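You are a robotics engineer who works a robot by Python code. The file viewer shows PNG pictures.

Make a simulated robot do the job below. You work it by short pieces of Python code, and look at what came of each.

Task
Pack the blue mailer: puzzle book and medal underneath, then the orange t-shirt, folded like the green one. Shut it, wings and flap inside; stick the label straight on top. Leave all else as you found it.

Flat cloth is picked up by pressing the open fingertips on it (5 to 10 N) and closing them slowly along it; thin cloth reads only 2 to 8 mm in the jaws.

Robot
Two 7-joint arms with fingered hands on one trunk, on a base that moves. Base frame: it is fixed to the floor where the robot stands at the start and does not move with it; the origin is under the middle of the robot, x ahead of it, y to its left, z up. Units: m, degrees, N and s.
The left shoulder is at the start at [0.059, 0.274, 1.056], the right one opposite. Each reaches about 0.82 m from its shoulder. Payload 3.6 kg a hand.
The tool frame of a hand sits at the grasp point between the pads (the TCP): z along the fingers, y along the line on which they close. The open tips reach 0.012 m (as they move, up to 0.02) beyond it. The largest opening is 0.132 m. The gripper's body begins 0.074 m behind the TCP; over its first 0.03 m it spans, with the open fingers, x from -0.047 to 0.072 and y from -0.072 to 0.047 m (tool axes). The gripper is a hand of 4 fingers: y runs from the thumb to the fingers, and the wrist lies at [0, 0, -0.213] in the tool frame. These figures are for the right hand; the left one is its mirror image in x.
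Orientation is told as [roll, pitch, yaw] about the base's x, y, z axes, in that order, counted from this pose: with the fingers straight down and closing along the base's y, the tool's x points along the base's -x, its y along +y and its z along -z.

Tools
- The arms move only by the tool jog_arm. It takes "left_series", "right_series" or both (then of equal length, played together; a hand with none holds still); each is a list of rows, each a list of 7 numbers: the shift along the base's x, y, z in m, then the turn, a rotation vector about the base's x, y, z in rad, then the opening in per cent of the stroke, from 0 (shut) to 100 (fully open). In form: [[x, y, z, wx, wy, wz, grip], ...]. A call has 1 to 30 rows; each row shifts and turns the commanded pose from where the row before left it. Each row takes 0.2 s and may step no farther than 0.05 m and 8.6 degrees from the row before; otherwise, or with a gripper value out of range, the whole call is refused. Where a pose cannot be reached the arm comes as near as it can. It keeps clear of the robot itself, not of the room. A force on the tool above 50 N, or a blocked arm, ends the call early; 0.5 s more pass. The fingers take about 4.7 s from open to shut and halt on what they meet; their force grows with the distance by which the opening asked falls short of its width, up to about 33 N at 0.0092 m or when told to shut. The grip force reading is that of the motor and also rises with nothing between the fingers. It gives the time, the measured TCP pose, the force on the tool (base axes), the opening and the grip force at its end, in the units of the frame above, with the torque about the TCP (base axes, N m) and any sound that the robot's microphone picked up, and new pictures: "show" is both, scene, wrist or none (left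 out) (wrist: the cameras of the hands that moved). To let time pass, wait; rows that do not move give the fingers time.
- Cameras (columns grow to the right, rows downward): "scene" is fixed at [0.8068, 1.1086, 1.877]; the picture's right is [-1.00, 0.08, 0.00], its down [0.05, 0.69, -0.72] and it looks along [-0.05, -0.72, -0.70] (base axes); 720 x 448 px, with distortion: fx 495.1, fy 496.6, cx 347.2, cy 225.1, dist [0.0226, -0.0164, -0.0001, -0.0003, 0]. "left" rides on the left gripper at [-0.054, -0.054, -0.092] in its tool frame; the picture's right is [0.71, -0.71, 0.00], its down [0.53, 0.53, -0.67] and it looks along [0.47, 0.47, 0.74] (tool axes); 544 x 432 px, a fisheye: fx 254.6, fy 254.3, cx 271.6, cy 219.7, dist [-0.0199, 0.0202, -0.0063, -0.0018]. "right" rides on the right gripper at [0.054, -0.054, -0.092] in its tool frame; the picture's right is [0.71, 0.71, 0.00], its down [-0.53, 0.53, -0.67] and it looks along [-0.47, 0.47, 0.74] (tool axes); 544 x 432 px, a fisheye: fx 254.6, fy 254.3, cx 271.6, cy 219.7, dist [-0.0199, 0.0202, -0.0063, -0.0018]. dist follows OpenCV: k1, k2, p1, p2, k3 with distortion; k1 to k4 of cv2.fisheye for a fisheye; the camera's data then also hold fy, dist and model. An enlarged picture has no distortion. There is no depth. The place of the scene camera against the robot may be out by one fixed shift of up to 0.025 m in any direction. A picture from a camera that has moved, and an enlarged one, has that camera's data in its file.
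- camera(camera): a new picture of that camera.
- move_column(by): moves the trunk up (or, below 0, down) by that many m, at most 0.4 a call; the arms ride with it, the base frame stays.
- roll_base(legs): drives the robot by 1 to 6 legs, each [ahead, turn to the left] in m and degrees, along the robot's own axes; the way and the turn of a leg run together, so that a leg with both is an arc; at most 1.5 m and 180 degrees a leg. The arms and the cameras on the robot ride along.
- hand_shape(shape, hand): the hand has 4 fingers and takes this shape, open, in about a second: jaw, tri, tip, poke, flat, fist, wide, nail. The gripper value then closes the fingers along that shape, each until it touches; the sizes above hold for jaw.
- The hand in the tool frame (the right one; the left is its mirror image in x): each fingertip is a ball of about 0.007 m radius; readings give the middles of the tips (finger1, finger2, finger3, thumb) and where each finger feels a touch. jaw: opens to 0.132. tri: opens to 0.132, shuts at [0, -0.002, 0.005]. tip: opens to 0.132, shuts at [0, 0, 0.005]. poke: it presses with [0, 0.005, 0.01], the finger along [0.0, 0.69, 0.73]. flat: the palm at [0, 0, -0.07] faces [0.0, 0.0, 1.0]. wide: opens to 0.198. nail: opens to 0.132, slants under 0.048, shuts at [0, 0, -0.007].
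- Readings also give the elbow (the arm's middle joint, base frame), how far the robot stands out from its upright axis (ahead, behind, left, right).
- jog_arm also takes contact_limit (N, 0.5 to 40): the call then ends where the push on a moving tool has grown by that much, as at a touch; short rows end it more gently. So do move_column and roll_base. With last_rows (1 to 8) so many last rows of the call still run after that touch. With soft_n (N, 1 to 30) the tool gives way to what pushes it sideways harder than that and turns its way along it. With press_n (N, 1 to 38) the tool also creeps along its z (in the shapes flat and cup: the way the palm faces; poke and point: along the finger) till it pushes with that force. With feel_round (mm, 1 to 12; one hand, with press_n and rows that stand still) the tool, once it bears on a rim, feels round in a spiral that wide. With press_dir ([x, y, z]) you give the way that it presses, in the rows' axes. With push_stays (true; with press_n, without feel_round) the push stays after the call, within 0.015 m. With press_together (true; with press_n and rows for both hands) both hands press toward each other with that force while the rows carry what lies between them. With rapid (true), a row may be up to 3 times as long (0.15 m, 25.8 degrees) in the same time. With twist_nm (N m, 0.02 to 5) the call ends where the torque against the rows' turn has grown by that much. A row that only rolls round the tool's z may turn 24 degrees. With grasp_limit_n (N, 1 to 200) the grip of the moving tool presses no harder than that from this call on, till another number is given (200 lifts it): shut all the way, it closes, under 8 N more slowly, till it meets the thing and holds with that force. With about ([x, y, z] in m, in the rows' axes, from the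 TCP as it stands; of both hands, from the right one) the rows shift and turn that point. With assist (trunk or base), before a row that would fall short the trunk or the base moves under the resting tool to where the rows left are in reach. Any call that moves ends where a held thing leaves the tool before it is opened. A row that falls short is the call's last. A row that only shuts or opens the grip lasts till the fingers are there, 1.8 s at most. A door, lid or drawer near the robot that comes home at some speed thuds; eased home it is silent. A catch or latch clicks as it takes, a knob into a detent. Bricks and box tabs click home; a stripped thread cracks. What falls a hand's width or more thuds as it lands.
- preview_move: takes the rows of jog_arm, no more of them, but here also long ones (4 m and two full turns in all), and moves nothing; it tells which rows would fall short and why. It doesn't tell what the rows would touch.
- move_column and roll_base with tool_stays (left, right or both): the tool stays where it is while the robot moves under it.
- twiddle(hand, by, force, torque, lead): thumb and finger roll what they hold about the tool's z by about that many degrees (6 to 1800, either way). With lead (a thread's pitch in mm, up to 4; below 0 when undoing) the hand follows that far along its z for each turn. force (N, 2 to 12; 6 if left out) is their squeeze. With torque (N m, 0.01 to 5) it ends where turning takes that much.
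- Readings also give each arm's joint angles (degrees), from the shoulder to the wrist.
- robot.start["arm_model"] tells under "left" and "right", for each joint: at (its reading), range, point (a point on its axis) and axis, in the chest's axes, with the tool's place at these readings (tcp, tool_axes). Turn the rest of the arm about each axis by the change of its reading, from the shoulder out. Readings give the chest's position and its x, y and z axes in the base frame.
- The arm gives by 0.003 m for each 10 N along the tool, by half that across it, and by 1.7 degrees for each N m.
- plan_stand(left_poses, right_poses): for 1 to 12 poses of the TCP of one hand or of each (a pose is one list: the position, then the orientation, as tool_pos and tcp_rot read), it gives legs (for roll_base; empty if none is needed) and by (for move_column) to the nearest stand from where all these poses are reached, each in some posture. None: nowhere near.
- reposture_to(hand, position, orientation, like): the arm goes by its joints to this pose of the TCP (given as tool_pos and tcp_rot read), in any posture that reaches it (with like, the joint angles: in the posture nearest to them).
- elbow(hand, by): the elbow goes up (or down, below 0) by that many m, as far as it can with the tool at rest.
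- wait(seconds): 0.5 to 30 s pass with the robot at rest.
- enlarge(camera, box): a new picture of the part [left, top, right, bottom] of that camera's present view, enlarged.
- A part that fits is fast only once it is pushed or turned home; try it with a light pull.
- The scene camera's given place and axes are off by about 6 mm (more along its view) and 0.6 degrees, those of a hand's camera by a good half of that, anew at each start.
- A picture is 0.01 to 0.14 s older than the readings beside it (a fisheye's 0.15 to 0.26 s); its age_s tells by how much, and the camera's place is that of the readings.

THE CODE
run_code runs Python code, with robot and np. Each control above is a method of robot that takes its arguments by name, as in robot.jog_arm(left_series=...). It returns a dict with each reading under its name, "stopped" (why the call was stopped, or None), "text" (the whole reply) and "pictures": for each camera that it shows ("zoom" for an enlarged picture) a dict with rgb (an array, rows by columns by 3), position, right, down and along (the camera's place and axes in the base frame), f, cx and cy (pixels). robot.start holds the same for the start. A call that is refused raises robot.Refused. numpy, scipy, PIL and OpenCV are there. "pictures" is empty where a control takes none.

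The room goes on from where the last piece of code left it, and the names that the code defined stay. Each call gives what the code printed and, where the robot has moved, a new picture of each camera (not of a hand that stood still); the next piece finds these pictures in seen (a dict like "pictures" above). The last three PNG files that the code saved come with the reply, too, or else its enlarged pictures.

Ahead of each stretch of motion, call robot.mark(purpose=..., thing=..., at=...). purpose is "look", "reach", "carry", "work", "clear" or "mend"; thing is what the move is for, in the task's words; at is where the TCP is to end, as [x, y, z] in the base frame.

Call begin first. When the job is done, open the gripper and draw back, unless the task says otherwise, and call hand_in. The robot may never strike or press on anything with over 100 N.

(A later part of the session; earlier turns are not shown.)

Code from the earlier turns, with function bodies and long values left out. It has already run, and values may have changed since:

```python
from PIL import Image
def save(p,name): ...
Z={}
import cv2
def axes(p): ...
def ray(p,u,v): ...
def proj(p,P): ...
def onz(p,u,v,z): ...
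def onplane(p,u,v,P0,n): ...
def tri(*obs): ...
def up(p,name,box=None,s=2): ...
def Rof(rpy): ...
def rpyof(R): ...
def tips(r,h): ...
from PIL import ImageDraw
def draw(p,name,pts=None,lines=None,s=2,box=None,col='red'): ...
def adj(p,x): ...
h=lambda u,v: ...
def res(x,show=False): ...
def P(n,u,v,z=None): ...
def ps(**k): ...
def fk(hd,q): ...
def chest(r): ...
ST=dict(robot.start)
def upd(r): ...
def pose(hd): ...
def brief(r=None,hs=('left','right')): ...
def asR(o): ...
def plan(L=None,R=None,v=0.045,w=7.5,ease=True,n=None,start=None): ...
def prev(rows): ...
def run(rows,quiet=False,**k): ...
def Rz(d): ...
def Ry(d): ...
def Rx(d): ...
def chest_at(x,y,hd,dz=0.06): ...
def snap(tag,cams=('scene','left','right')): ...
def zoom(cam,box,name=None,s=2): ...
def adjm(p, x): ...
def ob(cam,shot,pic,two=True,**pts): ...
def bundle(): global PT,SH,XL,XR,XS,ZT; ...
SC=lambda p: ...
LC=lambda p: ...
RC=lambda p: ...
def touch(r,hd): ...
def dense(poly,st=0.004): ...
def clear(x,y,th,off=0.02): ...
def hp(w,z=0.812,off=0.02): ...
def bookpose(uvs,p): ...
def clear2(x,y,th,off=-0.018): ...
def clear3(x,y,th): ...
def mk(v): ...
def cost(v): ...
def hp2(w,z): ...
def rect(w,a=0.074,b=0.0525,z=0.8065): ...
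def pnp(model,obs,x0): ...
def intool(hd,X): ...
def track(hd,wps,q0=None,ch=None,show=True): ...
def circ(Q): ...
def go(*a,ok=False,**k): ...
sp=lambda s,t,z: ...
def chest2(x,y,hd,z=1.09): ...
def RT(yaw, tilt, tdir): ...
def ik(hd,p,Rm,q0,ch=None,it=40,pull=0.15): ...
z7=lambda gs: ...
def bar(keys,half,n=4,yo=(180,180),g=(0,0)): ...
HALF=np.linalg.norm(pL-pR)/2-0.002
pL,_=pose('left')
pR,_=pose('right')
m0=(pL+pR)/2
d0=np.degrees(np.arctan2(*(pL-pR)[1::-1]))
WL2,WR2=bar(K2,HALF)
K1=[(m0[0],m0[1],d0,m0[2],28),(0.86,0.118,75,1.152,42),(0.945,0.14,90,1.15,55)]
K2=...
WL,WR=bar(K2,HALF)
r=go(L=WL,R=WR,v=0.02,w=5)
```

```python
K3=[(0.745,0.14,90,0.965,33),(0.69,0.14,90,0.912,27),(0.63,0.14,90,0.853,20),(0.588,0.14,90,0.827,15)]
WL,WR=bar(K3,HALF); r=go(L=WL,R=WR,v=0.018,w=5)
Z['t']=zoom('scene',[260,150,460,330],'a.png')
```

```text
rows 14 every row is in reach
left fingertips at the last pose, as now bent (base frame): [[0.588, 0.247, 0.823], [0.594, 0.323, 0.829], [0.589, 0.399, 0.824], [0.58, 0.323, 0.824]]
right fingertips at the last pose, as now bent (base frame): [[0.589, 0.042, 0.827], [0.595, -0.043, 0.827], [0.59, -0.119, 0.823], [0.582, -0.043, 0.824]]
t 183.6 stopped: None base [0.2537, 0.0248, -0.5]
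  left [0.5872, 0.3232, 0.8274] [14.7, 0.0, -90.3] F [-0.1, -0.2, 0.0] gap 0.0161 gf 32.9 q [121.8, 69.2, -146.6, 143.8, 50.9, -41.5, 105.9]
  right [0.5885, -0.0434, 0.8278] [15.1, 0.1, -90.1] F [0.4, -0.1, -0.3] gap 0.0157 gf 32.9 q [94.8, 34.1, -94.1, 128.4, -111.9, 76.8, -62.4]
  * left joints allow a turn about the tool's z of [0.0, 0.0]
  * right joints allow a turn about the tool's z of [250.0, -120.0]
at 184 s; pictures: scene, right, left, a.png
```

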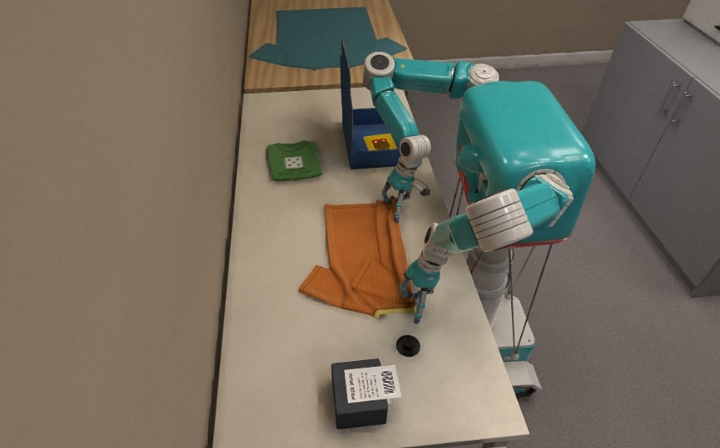

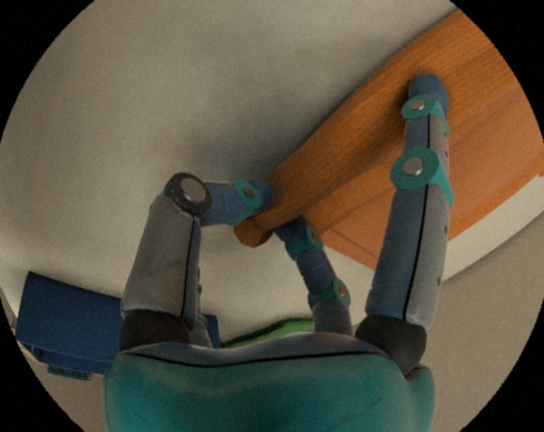

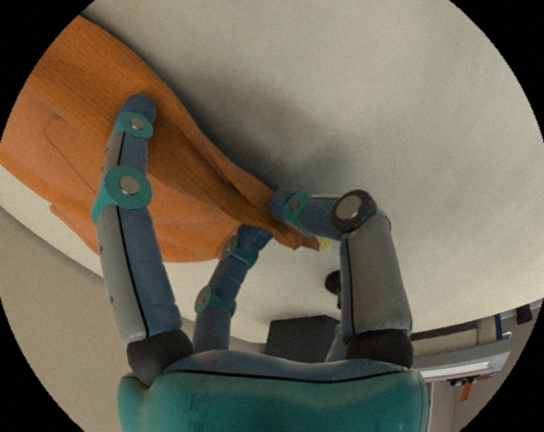

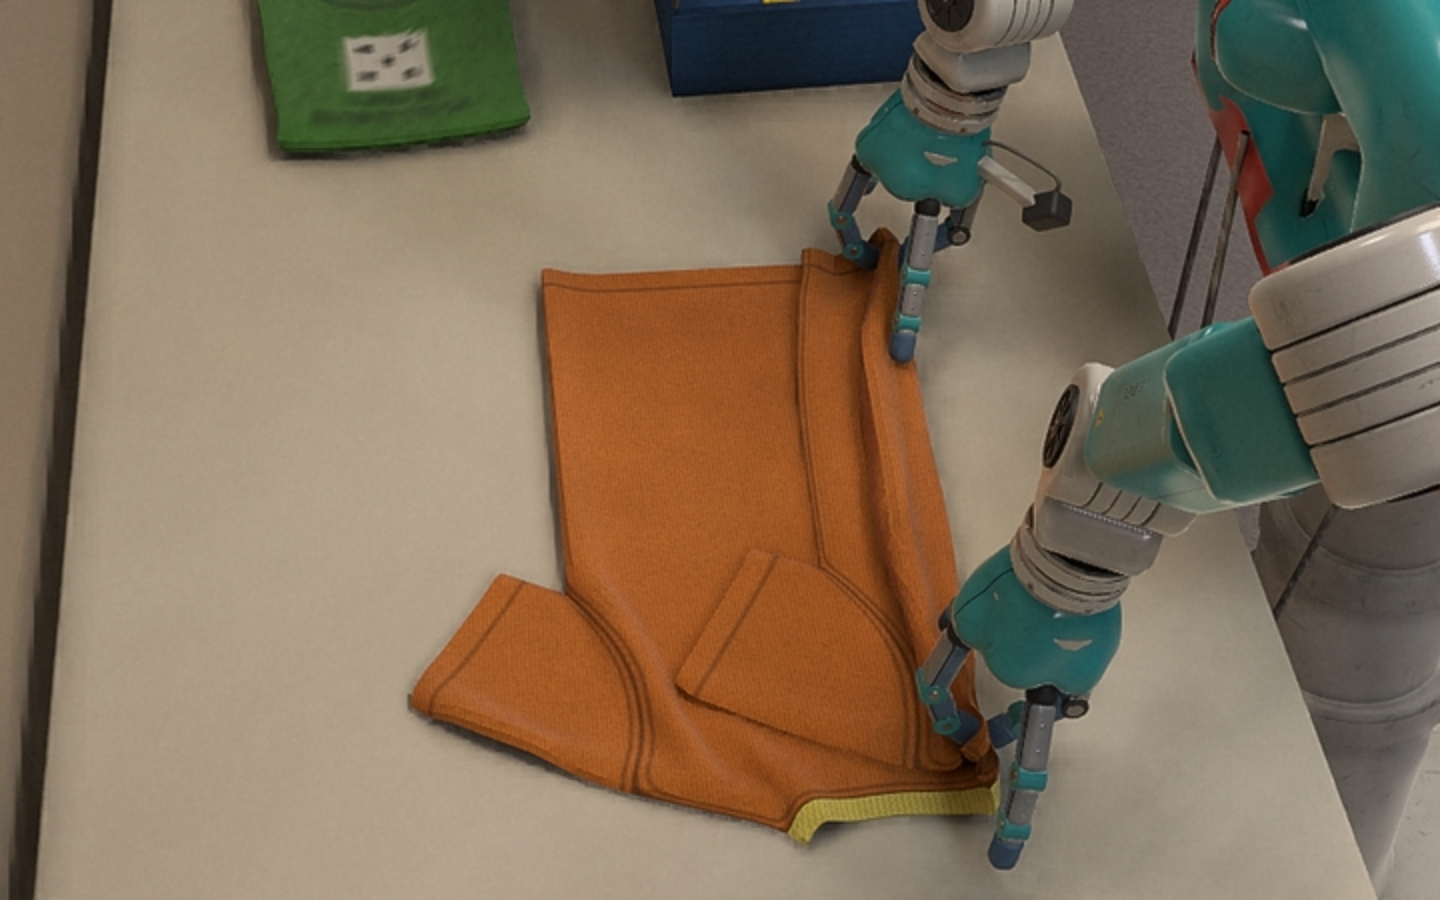

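```python
robot.mark(purpose='clear',thing='orange t-shirt',at=[0.57,0.323,0.89])
ys=(0.3232,-0.0434)
mkw=lambda y:[((0.584,y,0.827),RT(270,13,0),10),((0.572,y,0.827),RT(270,8,0),28),((0.562,y,0.831),RT(270,3,0),42),((0.556,y,0.85),RT(270,0,0),45),((0.565,y,0.885),RT(270,0,0),45)]
rows=plan(L=mkw(ys[0]),R=mkw(ys[1]),v=0.008,w=2); prev(rows)
print(np.array(rows['left_series'])[:,6].round())
```

```text
rows 15 every row is in reach
left fingertips at the last pose, as now bent (base frame): [[0.566, 0.247, 0.881], [0.571, 0.323, 0.885], [0.565, 0.399, 0.881], [0.558, 0.323, 0.882]]
right fingertips at the last pose, as now bent (base frame): [[0.565, 0.042, 0.884], [0.571, -0.043, 0.884], [0.566, -0.119, 0.88], [0.557, -0.043, 0.882]]
[ 4. 11. 18. 25. 31. 37. 42. 43. 44. 45. 45. 45. 45. 45. 45.]
at 184 s; pictures: scene
```

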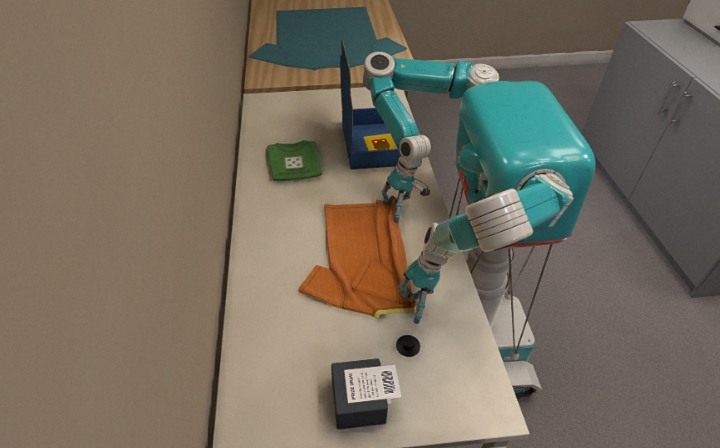

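```python
def relrows():
    rows=[]
    for i in range(11):
        mv=i>=2
        rows.append([-0.0027*mv,0,0.0003*mv,0,np.radians(1.5)*mv,0,min(45,5+4.2*i)])
    rows+=[[-0.003,0,0.005,0,np.radians(1.5),0,45],[-0.002,0,0.012,0,0,0,45],[0,0,0.018,0,0,0,45],[0.004,0,0.015,0,0,0,45],[0.003,0,0.006,0,0,0,45]]
    return rows
rows={'left_series':relrows(),'right_series':relrows()}
if prev(rows): r=run(rows)
Z['t']=zoom('scene',[270,170,450,330],'a.png')
```

```text
rows 16 every row is in reach
left fingertips at the last pose, as now bent (base frame): [[0.565, 0.247, 0.882], [0.57, 0.323, 0.886], [0.566, 0.399, 0.882], [0.557, 0.323, 0.884]]
right fingertips at the last pose, as now bent (base frame): [[0.566, 0.042, 0.885], [0.572, -0.043, 0.885], [0.566, -0.119, 0.881], [0.558, -0.043, 0.883]]
t 187.8 stopped: None base [0.2537, 0.0248, -0.5]
  left [0.565, 0.3233, 0.8858] [0.0, -0.4, -90.3] F [-0.2, 0.1, 0.0] gap 0.0584 gf 0.0 q [116.8, 84.0, -122.4, 140.4, 94.1, -59.8, 69.8]
  right [0.5662, -0.0434, 0.8854] [-0.1, 0.1, -89.9] F [0.1, -0.2, -0.5] gap 0.0581 gf 0.1 q [97.7, 39.4, -84.5, 124.7, -86.3, 76.6, -76.2]
  * left joints allow a turn about the tool's z of [240.0, -100.0]
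  * right joints allow a turn about the tool's z of [250.0, -90.0]
at 188 s; pictures: scene, right, left, a.png
```

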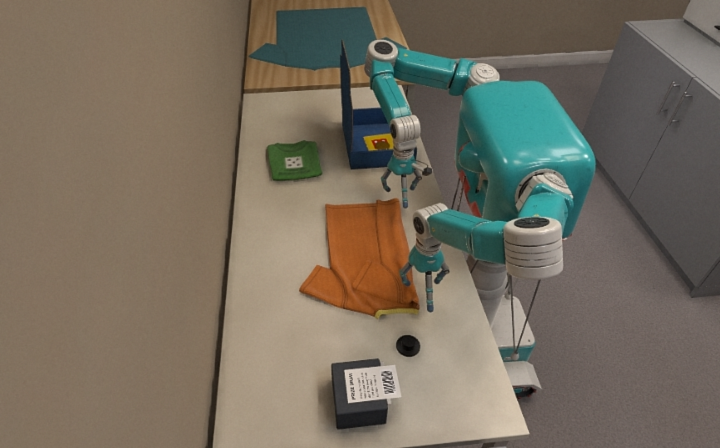

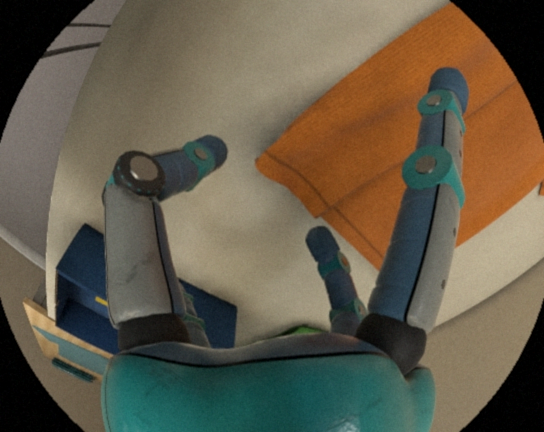

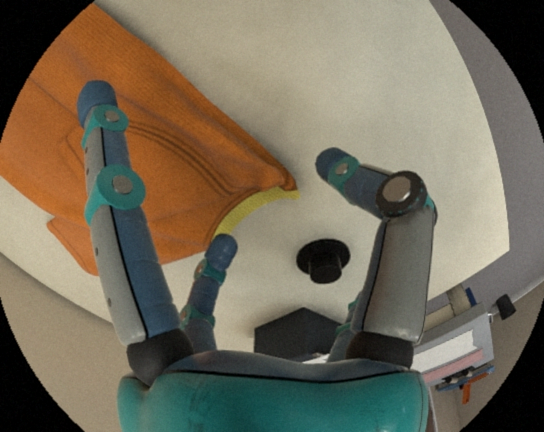

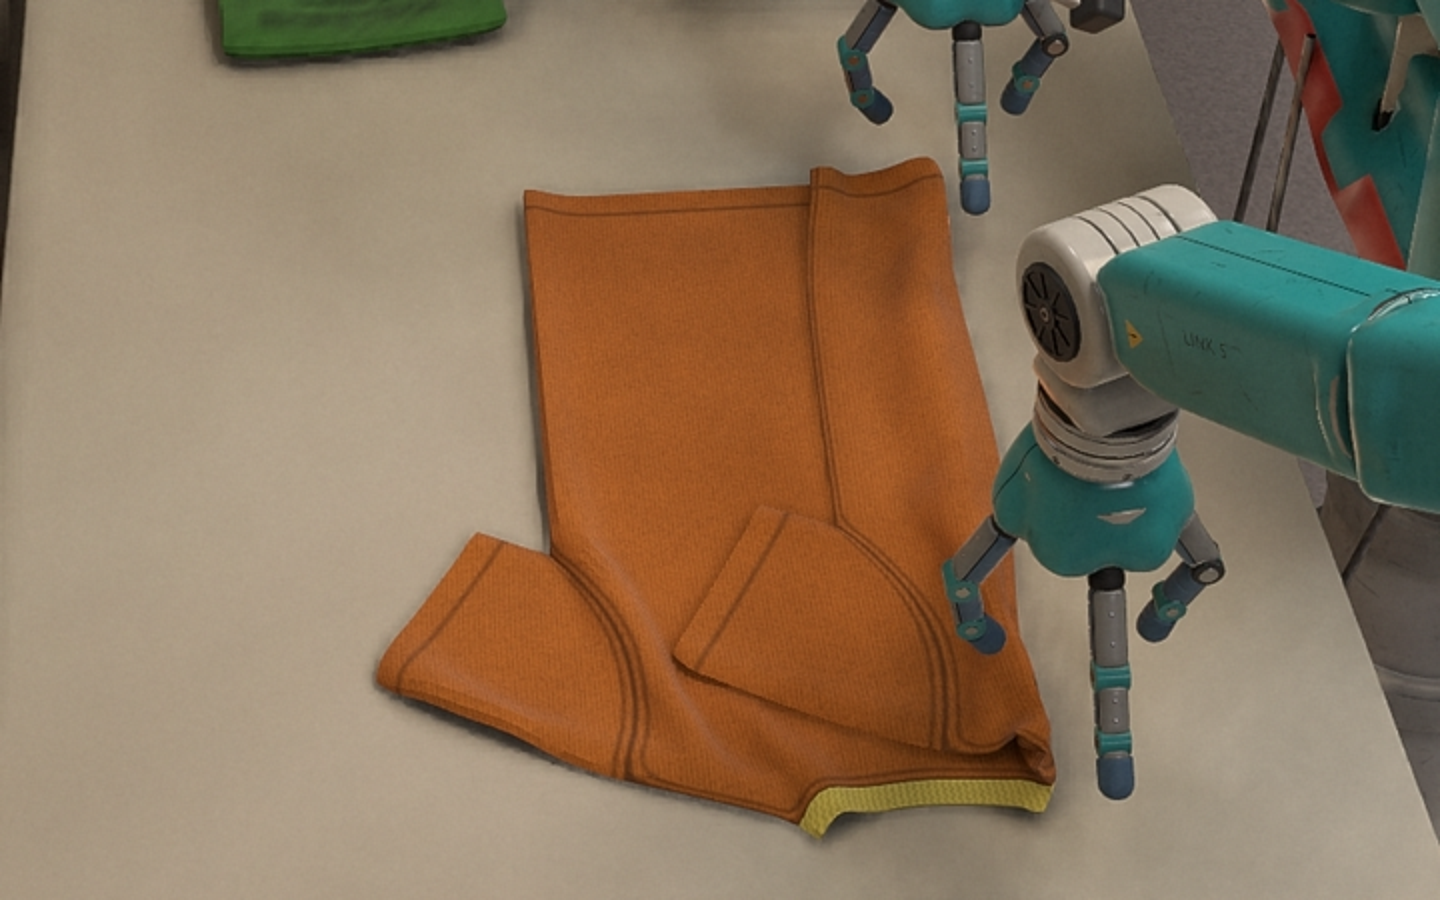

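```python
def topview(p,name,xr,yr,z=0.808,ppm=1800,grid=0.05,marks=None):
    xs=np.arange(xr[1],xr[0],-1/ppm); ys=np.arange(yr[1],yr[0],-1/ppm)   # up=+x, left=+y
    X,Y=np.meshgrid(xs,ys,indexing='ij'); uv=proj(p,np.c_[X.ravel(),Y.ravel(),np.full(X.size,z)]).astype(np.float32)
    im=cv2.remap(np.asarray(p['rgb']).astype(np.uint8),uv[:,0].reshape(X.shape),uv[:,1].reshape(X.shape),cv2.INTER_CUBIC)
    im=Image.fromarray(im); d=ImageDraw.Draw(im); T=lambda x,y:((yr[1]-y)*ppm,(xr[1]-x)*ppm)
    for x in np.arange(np.ceil(xr[0]/grid)*grid,xr[1],grid):
        d.text((2,T(x,0)[1]-5),'%.2f'%x,fill='white')
        for y in np.arange(np.ceil(yr[0]/grid)*grid,yr[1],grid):
            u,v=T(x,y); d.line([u-4,v,u+4,v],fill='cyan'); d.line([u,v-4,u,v+4],fill='cyan')
    for y in np.arange(np.ceil(yr[0]/grid)*grid,yr[1],grid): d.text((T(0,y)[0]-10,2),'%.2f'%y,fill='white')
    for m in (marks or []):
        u,v=T(*m[:2]); d.ellipse([u-4,v-4,u+4,v+4],outline='red')
    im.save(name)
topview(SC(Z['t']),'a.png',(0.52,0.94),(-0.12,0.42),ppm=2200)
for n,uv in dict(hemfar=(525,191),hemflap=(812,170),hemfold=(940,162),armfar=(552,553),slv1=(478,533),slv2=(378,680),shfar=(625,778),neckfar=(815,836),necknear=(1045,810),foldtop=(1053,775),armflap=(838,524),slvflap2=(675,655),foldmid=(1000,450)).items(): print(n,onz(SC(Z['t']),*h(*uv),0.808))
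```

```text
hemfar [ 0.797 -0.075  0.808]
hemflap [ 0.6328 -0.0795  0.808 ]
hemfold [ 0.5589 -0.0804  0.808 ]
armfar [0.7964 0.1957 0.808 ]
slv1 [0.8326 0.1795 0.808 ]
slv2 [0.8835 0.2686 0.808 ]
shfar [0.7702 0.3351 0.808 ]
neckfar [0.6865 0.3742 0.808 ]
necknear [0.5799 0.3685 0.808 ]
foldtop [0.5727 0.3494 0.808 ]
armflap [0.6522 0.1882 0.808 ]
slvflap2 [0.7409 0.265  0.808 ]
foldmid [0.5626 0.1447 0.808 ]
at 188 s; pictures: a.png
```

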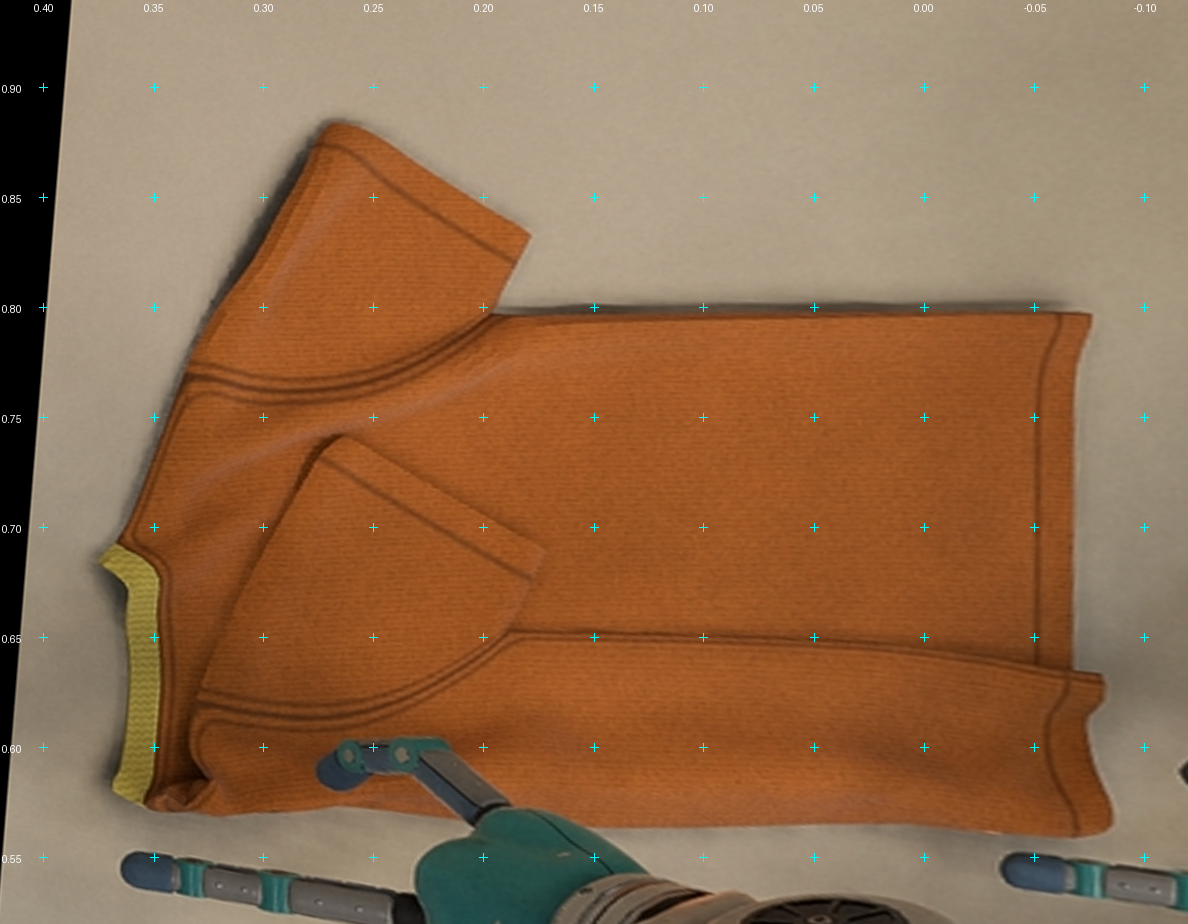

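```python
def lidpts():
    P=[]
    for y in np.arange(-0.572,-0.199,0.01):
        zt=1.16 if -0.515<y<-0.257 else 1.078
        for z in np.arange(0.88,zt+.001,0.01): P.append([0.7027+(-0.2474-y)*0.03,y,z])
    return np.array(P)
LID=lidpts()
def armclear(hd,q,ch=None,O=None):
    O=LID if O is None else O; c,C=ch or chest(ST); t,Rt,pts,ax=fk(hd,q); P=c+pts@C.T; t=c+C@t; out=[]
    for a,b,rr in((P[1],P[3],0.05),(P[3],P[5],0.048),(P[5],t-(C@Rt)[:,2]*0.07,0.048)):
        s=np.clip((O-a)@(b-a)/((b-a)@(b-a)),0,1); out.append(np.linalg.norm(O-a-s[:,None]*(b-a),axis=1).min()-rr)
    return np.round(out,3)
for y in(-0.045,-0.035):
  for pull in(0.15,):
    q=track('right',[((0.68,y,0.88),(0,0,270)),((0.775,y,0.815),(0,0,270))]); print(armclear('right',q))
c,C=chest(ST); q=np.array(ST['right_joint angles'],float)
for s in np.linspace(0,1,10): q,e,el=ik('right',np.array([0.566,-0.045,0.885])*(1-s)+s*np.array([0.775,-0.045,0.815]),(0,0,270),q,pull=0)
print(q,el,armclear('right',q))
```

```text
right [ 0.68  -0.045  0.88 ] [  0.   0. -90.] q [ 96.  38. -86. 101. -84.  78. -99.] err 0.0 elbow [ 0.61 -0.32  1.15]
right [ 0.775 -0.045  0.815] [  0.   0. -90.] q [  90.   28.  -88.   73.  -86.   75. -118.] err 0.0 elbow [ 0.62 -0.28  1.1 ]
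[ 0.036 -0.021  0.125]
right [ 0.68  -0.035  0.88 ] [  0.   0. -90.] q [ 96.  36. -86. 100. -84.  78. -98.] err 0.0 elbow [ 0.61 -0.31  1.15]
right [ 0.775 -0.035  0.815] [  0.   0. -90.] q [  90.   26.  -88.   71.  -85.   75. -118.] err 0.0 elbow [ 0.62 -0.27  1.1 ]
[ 0.035 -0.015  0.135]
[  89.5139   27.5449  -87.8734   72.5861  -85.6739   75.1874 -118.2636] [ 0.6173 -0.2768  1.0993] [ 0.036 -0.021  0.125]
at 188 s; pictures: none, as the robot has not moved
```

```python
def swivel(hd,q,p,Rm,ch,dz):
    q=np.array(q,float); q,e,el0=ik(hd,p,Rm,q,ch,pull=0); el=el0
    for i in range(200):
        if el[2]>=el0[2]+dz: break
        t,Rt,pts,ax=fk(hd,q); J=np.vstack([np.cross(ax,t-pts).T,0.2*ax.T]); nv=np.linalg.svd(J)[2][-1]
        if fk(hd,q+nv)[2][3][2]<pts[3][2]: nv=-nv
        q,e,el=ik(hd,p,Rm,q+nv*2,ch,pull=0)
    return q,el
c,C=chest(ST)
for tz in(0,0.08,0.14):
    ch=(c+[-tz*0.06,0,tz],C)
    for y in(-0.04,):
        q0=ik('right',(0.775,y,0.815),(0,0,270),q,ch,pull=0)[0]
        for dz in(0,0.03,0.06,0.085):
            q1,el=swivel('right',q0,(0.775,y,0.815),(0,0,270),ch,dz); print(tz,y,dz,q1.round(),el,armclear('right',q1,ch))
```

```text
0 -0.04 0 [  90.   27.  -88.   72.  -86.   75. -118.] [ 0.6177 -0.2722  1.0988] [ 0.036 -0.018  0.13 ]
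0 -0.04 0.03 [  96.   26.  -99.   72.  -76.   68. -119.] [ 0.6179 -0.2606  1.1298] [ 0.035 -0.007  0.13 ]
0 -0.04 0.06 [ 103.   24. -111.   72.  -64.   60. -123.] [ 0.615  -0.2417  1.16  ] [0.04  0.012 0.13 ]
0 -0.04 0.085 [ 109.   21. -122.   71.  -52.   54. -128.] [ 0.6091 -0.2183  1.1841] [0.056 0.031 0.13 ]
0.08 -0.04 0 [  83.   21.  -91.   63.  -89.   69. -122.] [ 0.6083 -0.2534  1.1299] [ 0.045 -0.001  0.13 ]
0.08 -0.04 0.03 [  90.   20. -105.   63.  -76.   61. -123.] [ 0.6126 -0.2384  1.162 ] [0.044 0.014 0.13 ]
0.08 -0.04 0.06 [  97.   17. -119.   63.  -61.   53. -127.] [ 0.6122 -0.215   1.191 ] [0.057 0.035 0.13 ]
0.08 -0.04 0.085 [ 104.   11. -134.   62.  -40.   45. -135.] [ 0.6058 -0.181   1.2155] [0.088 0.058 0.13 ]
0.14 -0.04 0 [  77.   14.  -92.   51.  -91.   65. -127.] [ 0.5941 -0.2299  1.15  ] [0.064 0.019 0.13 ]
0.14 -0.04 0.03 [  85.   13. -110.   51.  -73.   56. -129.] [ 0.6009 -0.2127  1.1815] [0.066 0.034 0.13 ]
0.14 -0.04 0.06 [  93.    8. -131.   51.  -47.   47. -136.] [ 0.6005 -0.1809  1.2106] [0.09  0.057 0.13 ]
0.14 -0.04 0.085 [  98.    2. -146.   51.  -25.   42. -145.] [ 0.594  -0.1522  1.2238] [0.117 0.073 0.13 ]
at 188 s; pictures: none, as the robot has not moved
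```

```python
robot.mark(purpose='reach',thing='orange t-shirt',at=[0.775,-0.042,0.817])
print(ST['right_elbow']); r=upd(robot.elbow(hand='right',by=0.09)); print(r['right_elbow'],r['right_joint angles'])
r=go(L=[((0.70,0.285,0.885),(0,0,270),35),((0.80,0.258,0.865),(0,0,270),24)],R=[((0.66,-0.042,0.88),(0,0,270),35),((0.735,-0.042,0.865),(0,0,270),24)],v=0.035)
print(r['right_elbow'],armclear('right',r['right_joint angles']))
q1=ik('right',(0.775,-0.042,0.815),(0,0,270),r['right_joint angles'],pull=0)[0]; print(q1,armclear('right',q1))
```

```text
[0.6049, -0.323, 1.1641]
[0.5818, -0.2869, 1.2539] [117.6, 37.7, -104.5, 124.5, -76.5, 56.1, -79.8]
rows 9 every row is in reach
left fingertips at the last pose, as now bent (base frame): [[0.8, 0.166, 0.87], [0.836, 0.258, 0.859], [0.8, 0.351, 0.871], [0.764, 0.258, 0.859]]
right fingertips at the last pose, as now bent (base frame): [[0.736, 0.05, 0.871], [0.771, -0.042, 0.86], [0.735, -0.134, 0.871], [0.699, -0.042, 0.859]]
t 191.3 stopped: None base [0.2536, 0.0248, -0.5]
  left [0.8002, 0.258, 0.8642] [0.0, 0.1, -89.7] F [-0.5, 0.5, 0.2] gap 0.0325 gf 0.1 q [103.9, 48.8, -111.3, 81.0, 114.6, -64.3, 43.5]
  right [0.7351, -0.0422, 0.8649] [0.0, 0.0, -90.3] F [0.0, 0.0, -0.3] gap 0.0325 gf 0.1 q [106.6, 32.5, -103.6, 86.7, -69.6, 65.1, -112.2]
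  * left joints allow a turn about the tool's z of [220.0, -140.0]
  * right joints allow a turn about the tool's z of [320.0, -60.0]
[0.607, -0.277, 1.192] [0.051 0.03  0.115]
[  99.8048   26.0947 -104.5985   72.3352  -70.5599   64.2355 -120.5908] [ 0.036 -0.001  0.128]
at 191 s; pictures: scene, right, left
```

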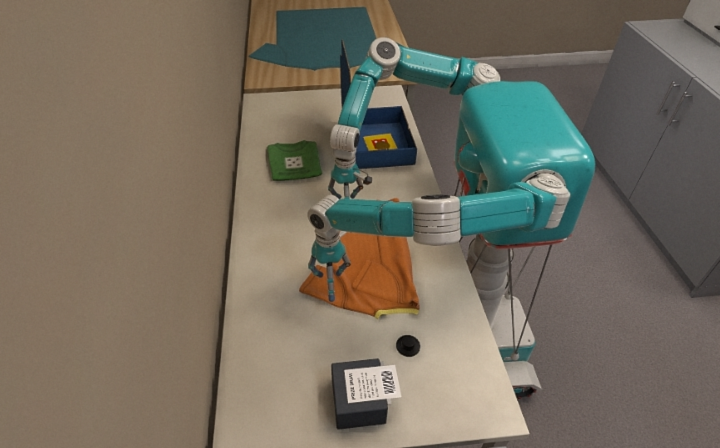

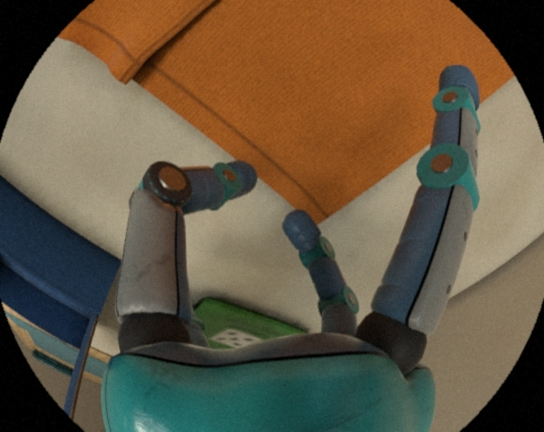

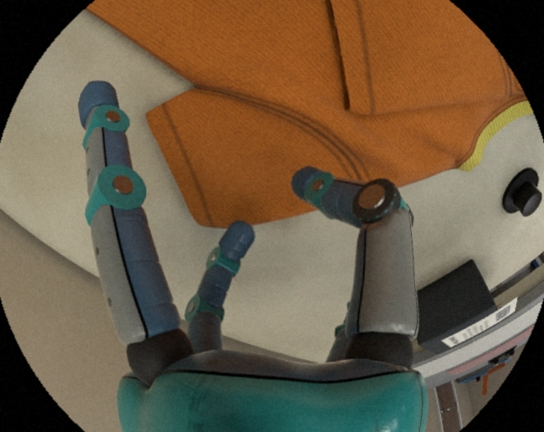

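```python
pr=RC(seen['right']); pl=LC(seen['left'])
print('hem corner',onz(pr,319,224,0.807),onz(pr,400,166,0.807),onz(pr,250,173,0.807))
print('sleeve',onz(pl,147,115,0.807),onz(pl,204,224,0.807),onz(pl,196,87,0.807))
r=upd(robot.elbow(hand='right',by=0.04)); print(r['right_elbow'],r['right_joint angles'])
q1=ik('right',(0.775,-0.042,0.815),(0,0,270),r['right_joint angles'],pull=0)[0]; print(q1,armclear('right',q1))
```

```text
hem corner [ 0.8064 -0.0578  0.807 ] [0.8054 0.0215 0.807 ] [ 0.7351 -0.0613  0.807 ]
sleeve [0.8329 0.1783 0.807 ] [0.8824 0.2636 0.807 ] [0.7976 0.193  0.807 ]
[0.5949, -0.2432, 1.2332] [116.6, 28.3, -118.7, 86.3, -54.9, 54.5, -118.8]
[ 107.9397   22.6095 -118.9452   72.1048  -55.4548   55.3606 -125.8049] [0.05  0.024 0.128]
at 192 s; pictures: scene
```

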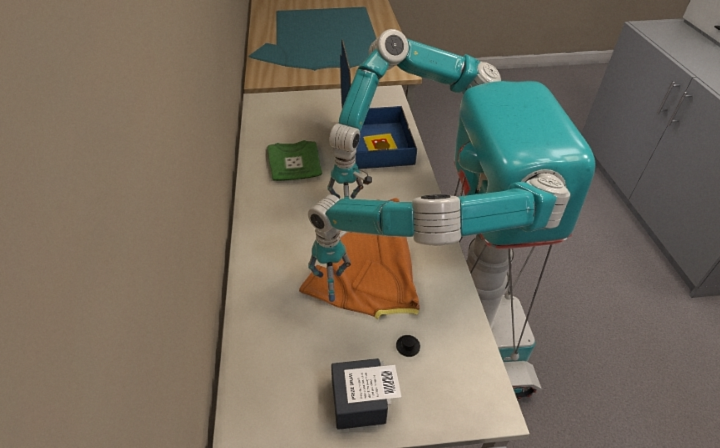

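```python
print(tri((SC(Z['t']),*h(525,191)),(pr,319,224)),tri((SC(Z['t']),*h(812,170)),(pr,126,82)),tri((SC(Z['t']),*h(478,533)),(pl,147,115)))
r=go(L=[((0.835,0.25,0.84),(0,0,270),23),((0.84,0.248,0.8195),(0,0,270),23)],R=[((0.769,-0.036,0.84),(0,0,270),23),((0.774,-0.034,0.8195),(0,0,270),23)],v=0.02)
print(armclear('right',r['right_joint angles']),r['right_fingertips'])
Z['t2']=zoom('right',[170,100,400,320],'a.png'); Z['t3']=zoom('left',[150,100,380,320],'b.png')
```

```text
(array([ 0.7958, -0.0529,  0.8237]), [0.0033, 0.0033]) (array([ 0.6382, -0.0501,  0.8335]), [0.001, 0.001]) (array([0.8328, 0.1784, 0.8069]), [0.0002, 0.0002])
rows 5 every row is in reach
left fingertips at the last pose, as now bent (base frame): [[0.84, 0.152, 0.829], [0.863, 0.248, 0.815], [0.84, 0.34, 0.826], [0.817, 0.248, 0.815]]
right fingertips at the last pose, as now bent (base frame): [[0.774, 0.062, 0.829], [0.796, -0.034, 0.815], [0.774, -0.128, 0.828], [0.752, -0.034, 0.815]]
t 193.8 stopped: None base [0.2537, 0.0248, -0.5]
  left [0.8399, 0.2479, 0.8197] [0.0, 0.2, -90.1] F [-0.1, -0.3, 0.2] gap 0.0318 gf 0.0 q [96.5, 39.6, -108.8, 64.4, 114.8, -65.1, 36.5]
  right [0.7745, -0.0341, 0.8196] [0.3, 0.0, -89.8] F [0.1, -0.2, -0.3] gap 0.0325 gf 0.1 q [108.4, 22.2, -117.8, 72.1, -56.2, 56.2, -124.8]
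  * left joints allow a turn about the tool's z of [210.0, -150.0]
  * right joints allow a turn about the tool's z of [150.0, -50.0]
[0.052 0.031 0.135] [[0.0967, 0.0008, -0.0093], [0.0002, 0.0227, 0.0046], [-0.0941, -0.0001, -0.0088], [0.0007, -0.0222, 0.0046]]
at 194 s; pictures: scene, right, left, a.png, b.png
```

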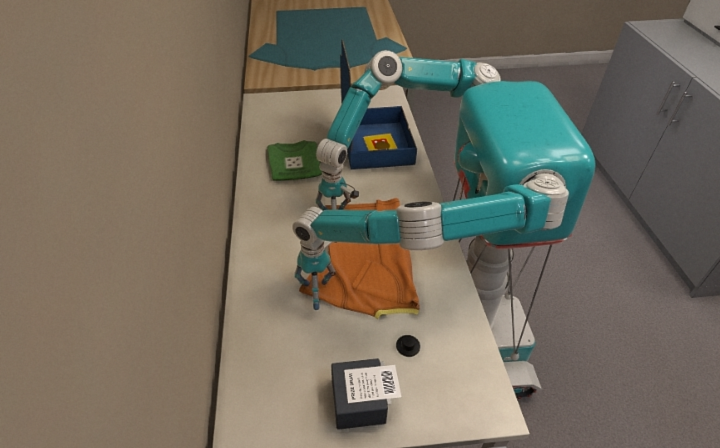

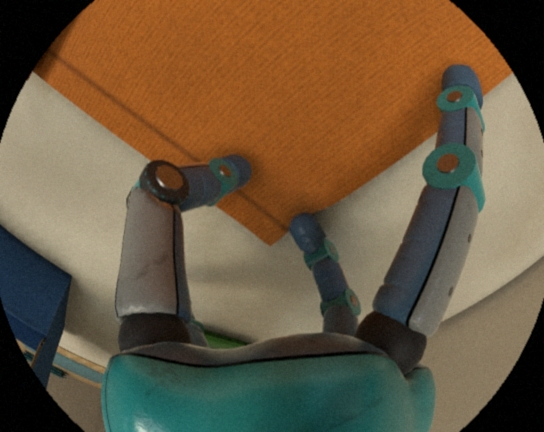

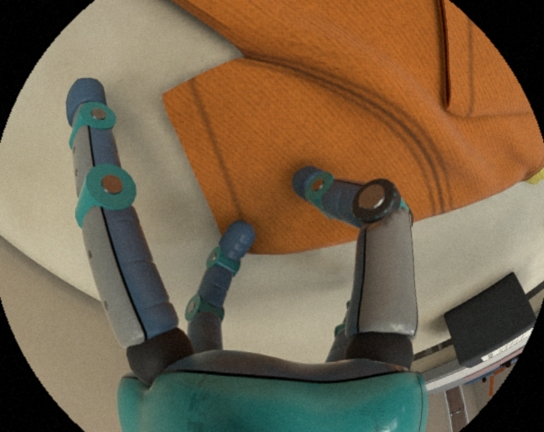

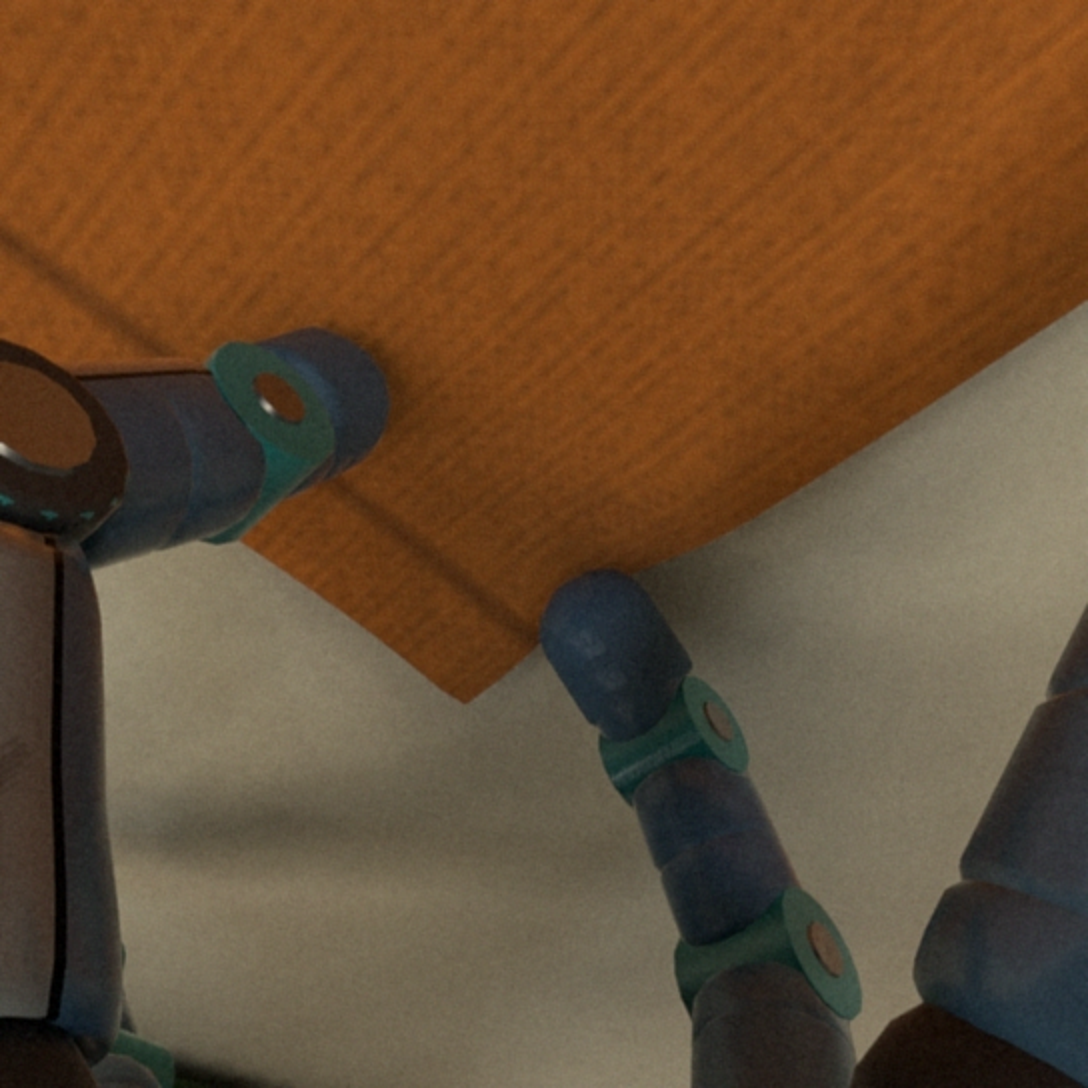

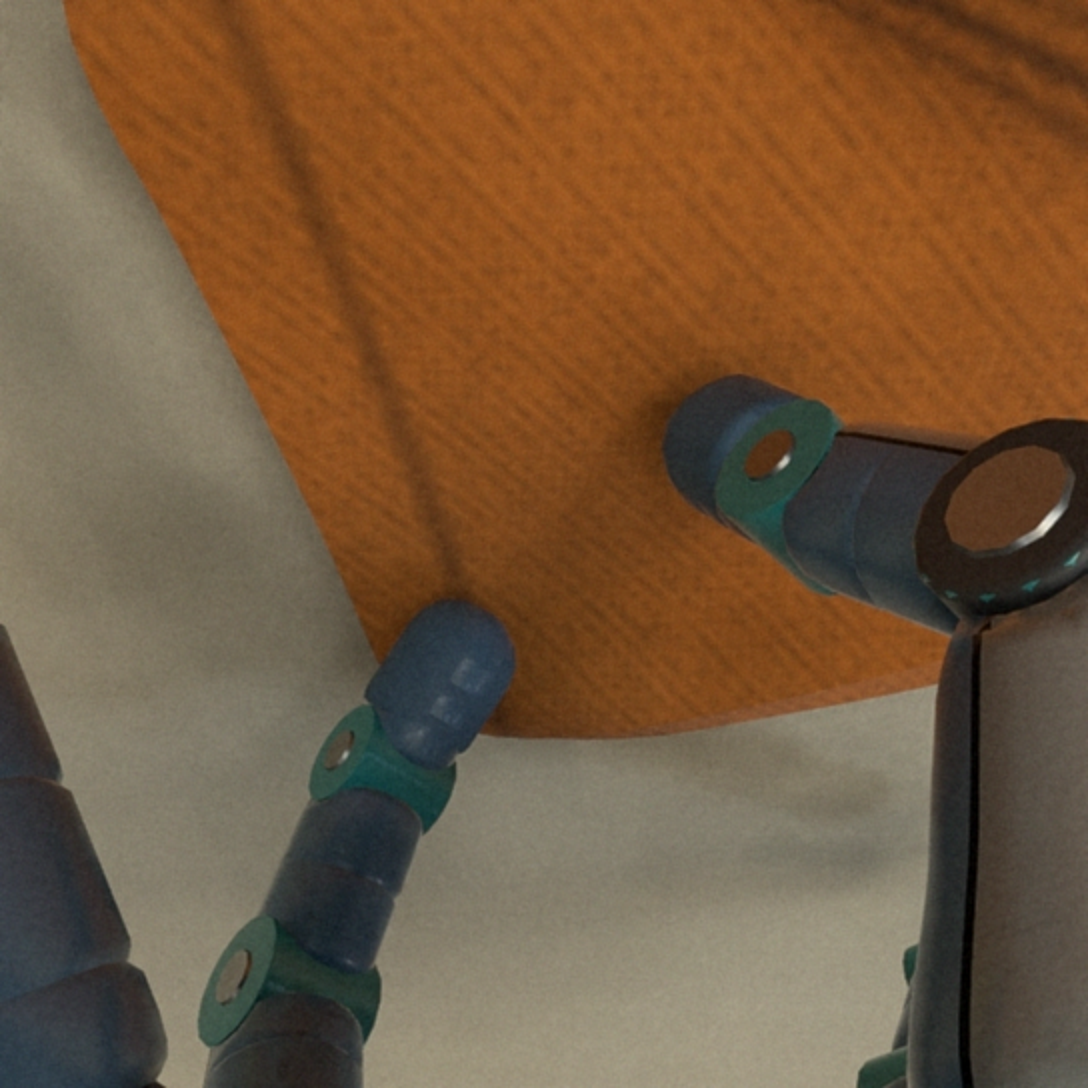

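```python
def pinch(hands,g0,press=7,n0=4,step=3.0):
    gs=[g0]*n0+list(np.arange(g0-step,0,-step))+[0]
    r=run({hd+'_series':z7(gs) for hd in hands},press_n=press)
    for hd in hands: print(r[hd+'_fingertips'])
    return r
r=pinch(['left','right'],23,n0=6)
Z['t2']=zoom('right',[170,100,400,320],'a.png'); Z['t3']=zoom('left',[150,100,380,320],'b.png'); Z['t']=zoom('scene',[270,170,450,330],'c.png')
```

```text
t 199.0 stopped: None base [0.2537, 0.0248, -0.5]
  left [0.8401, 0.2476, 0.8107] [0.3, 0.0, -90.1] F [-0.6, 0.0, 6.5] gap 0.014 gf 33.2 q [95.2, 39.1, -108.3, 63.8, 113.9, -64.3, 36.5]
  right [0.774, -0.0337, 0.8129] [0.4, 0.1, -89.9] F [0.0, 0.3, 8.1] gap 0.0147 gf 32.8 q [107.4, 21.9, -117.7, 71.6, -56.8, 55.7, -124.7]
  * left_mean force [-0.83, 0.16, 5.81]
  * right_mean force [-0.31, -0.43, 5.99]
  * left joints allow a turn about the tool's z of [210.0, -150.0]
  * right joints allow a turn about the tool's z of [160.0, -50.0]
[[-0.0813, 0.0005, 0.0022], [0.0006, 0.0048, 0.0009], [0.0843, -0.001, 0.0003], [0.0, -0.0073, 0.0032]]
[[0.0849, -0.0013, -0.0001], [0.0005, 0.0056, 0.0011], [-0.0756, -0.0005, 0.0031], [-0.0005, -0.0065, 0.0013]]
at 199 s; pictures: scene, right, left, a.png, b.png, c.png
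```

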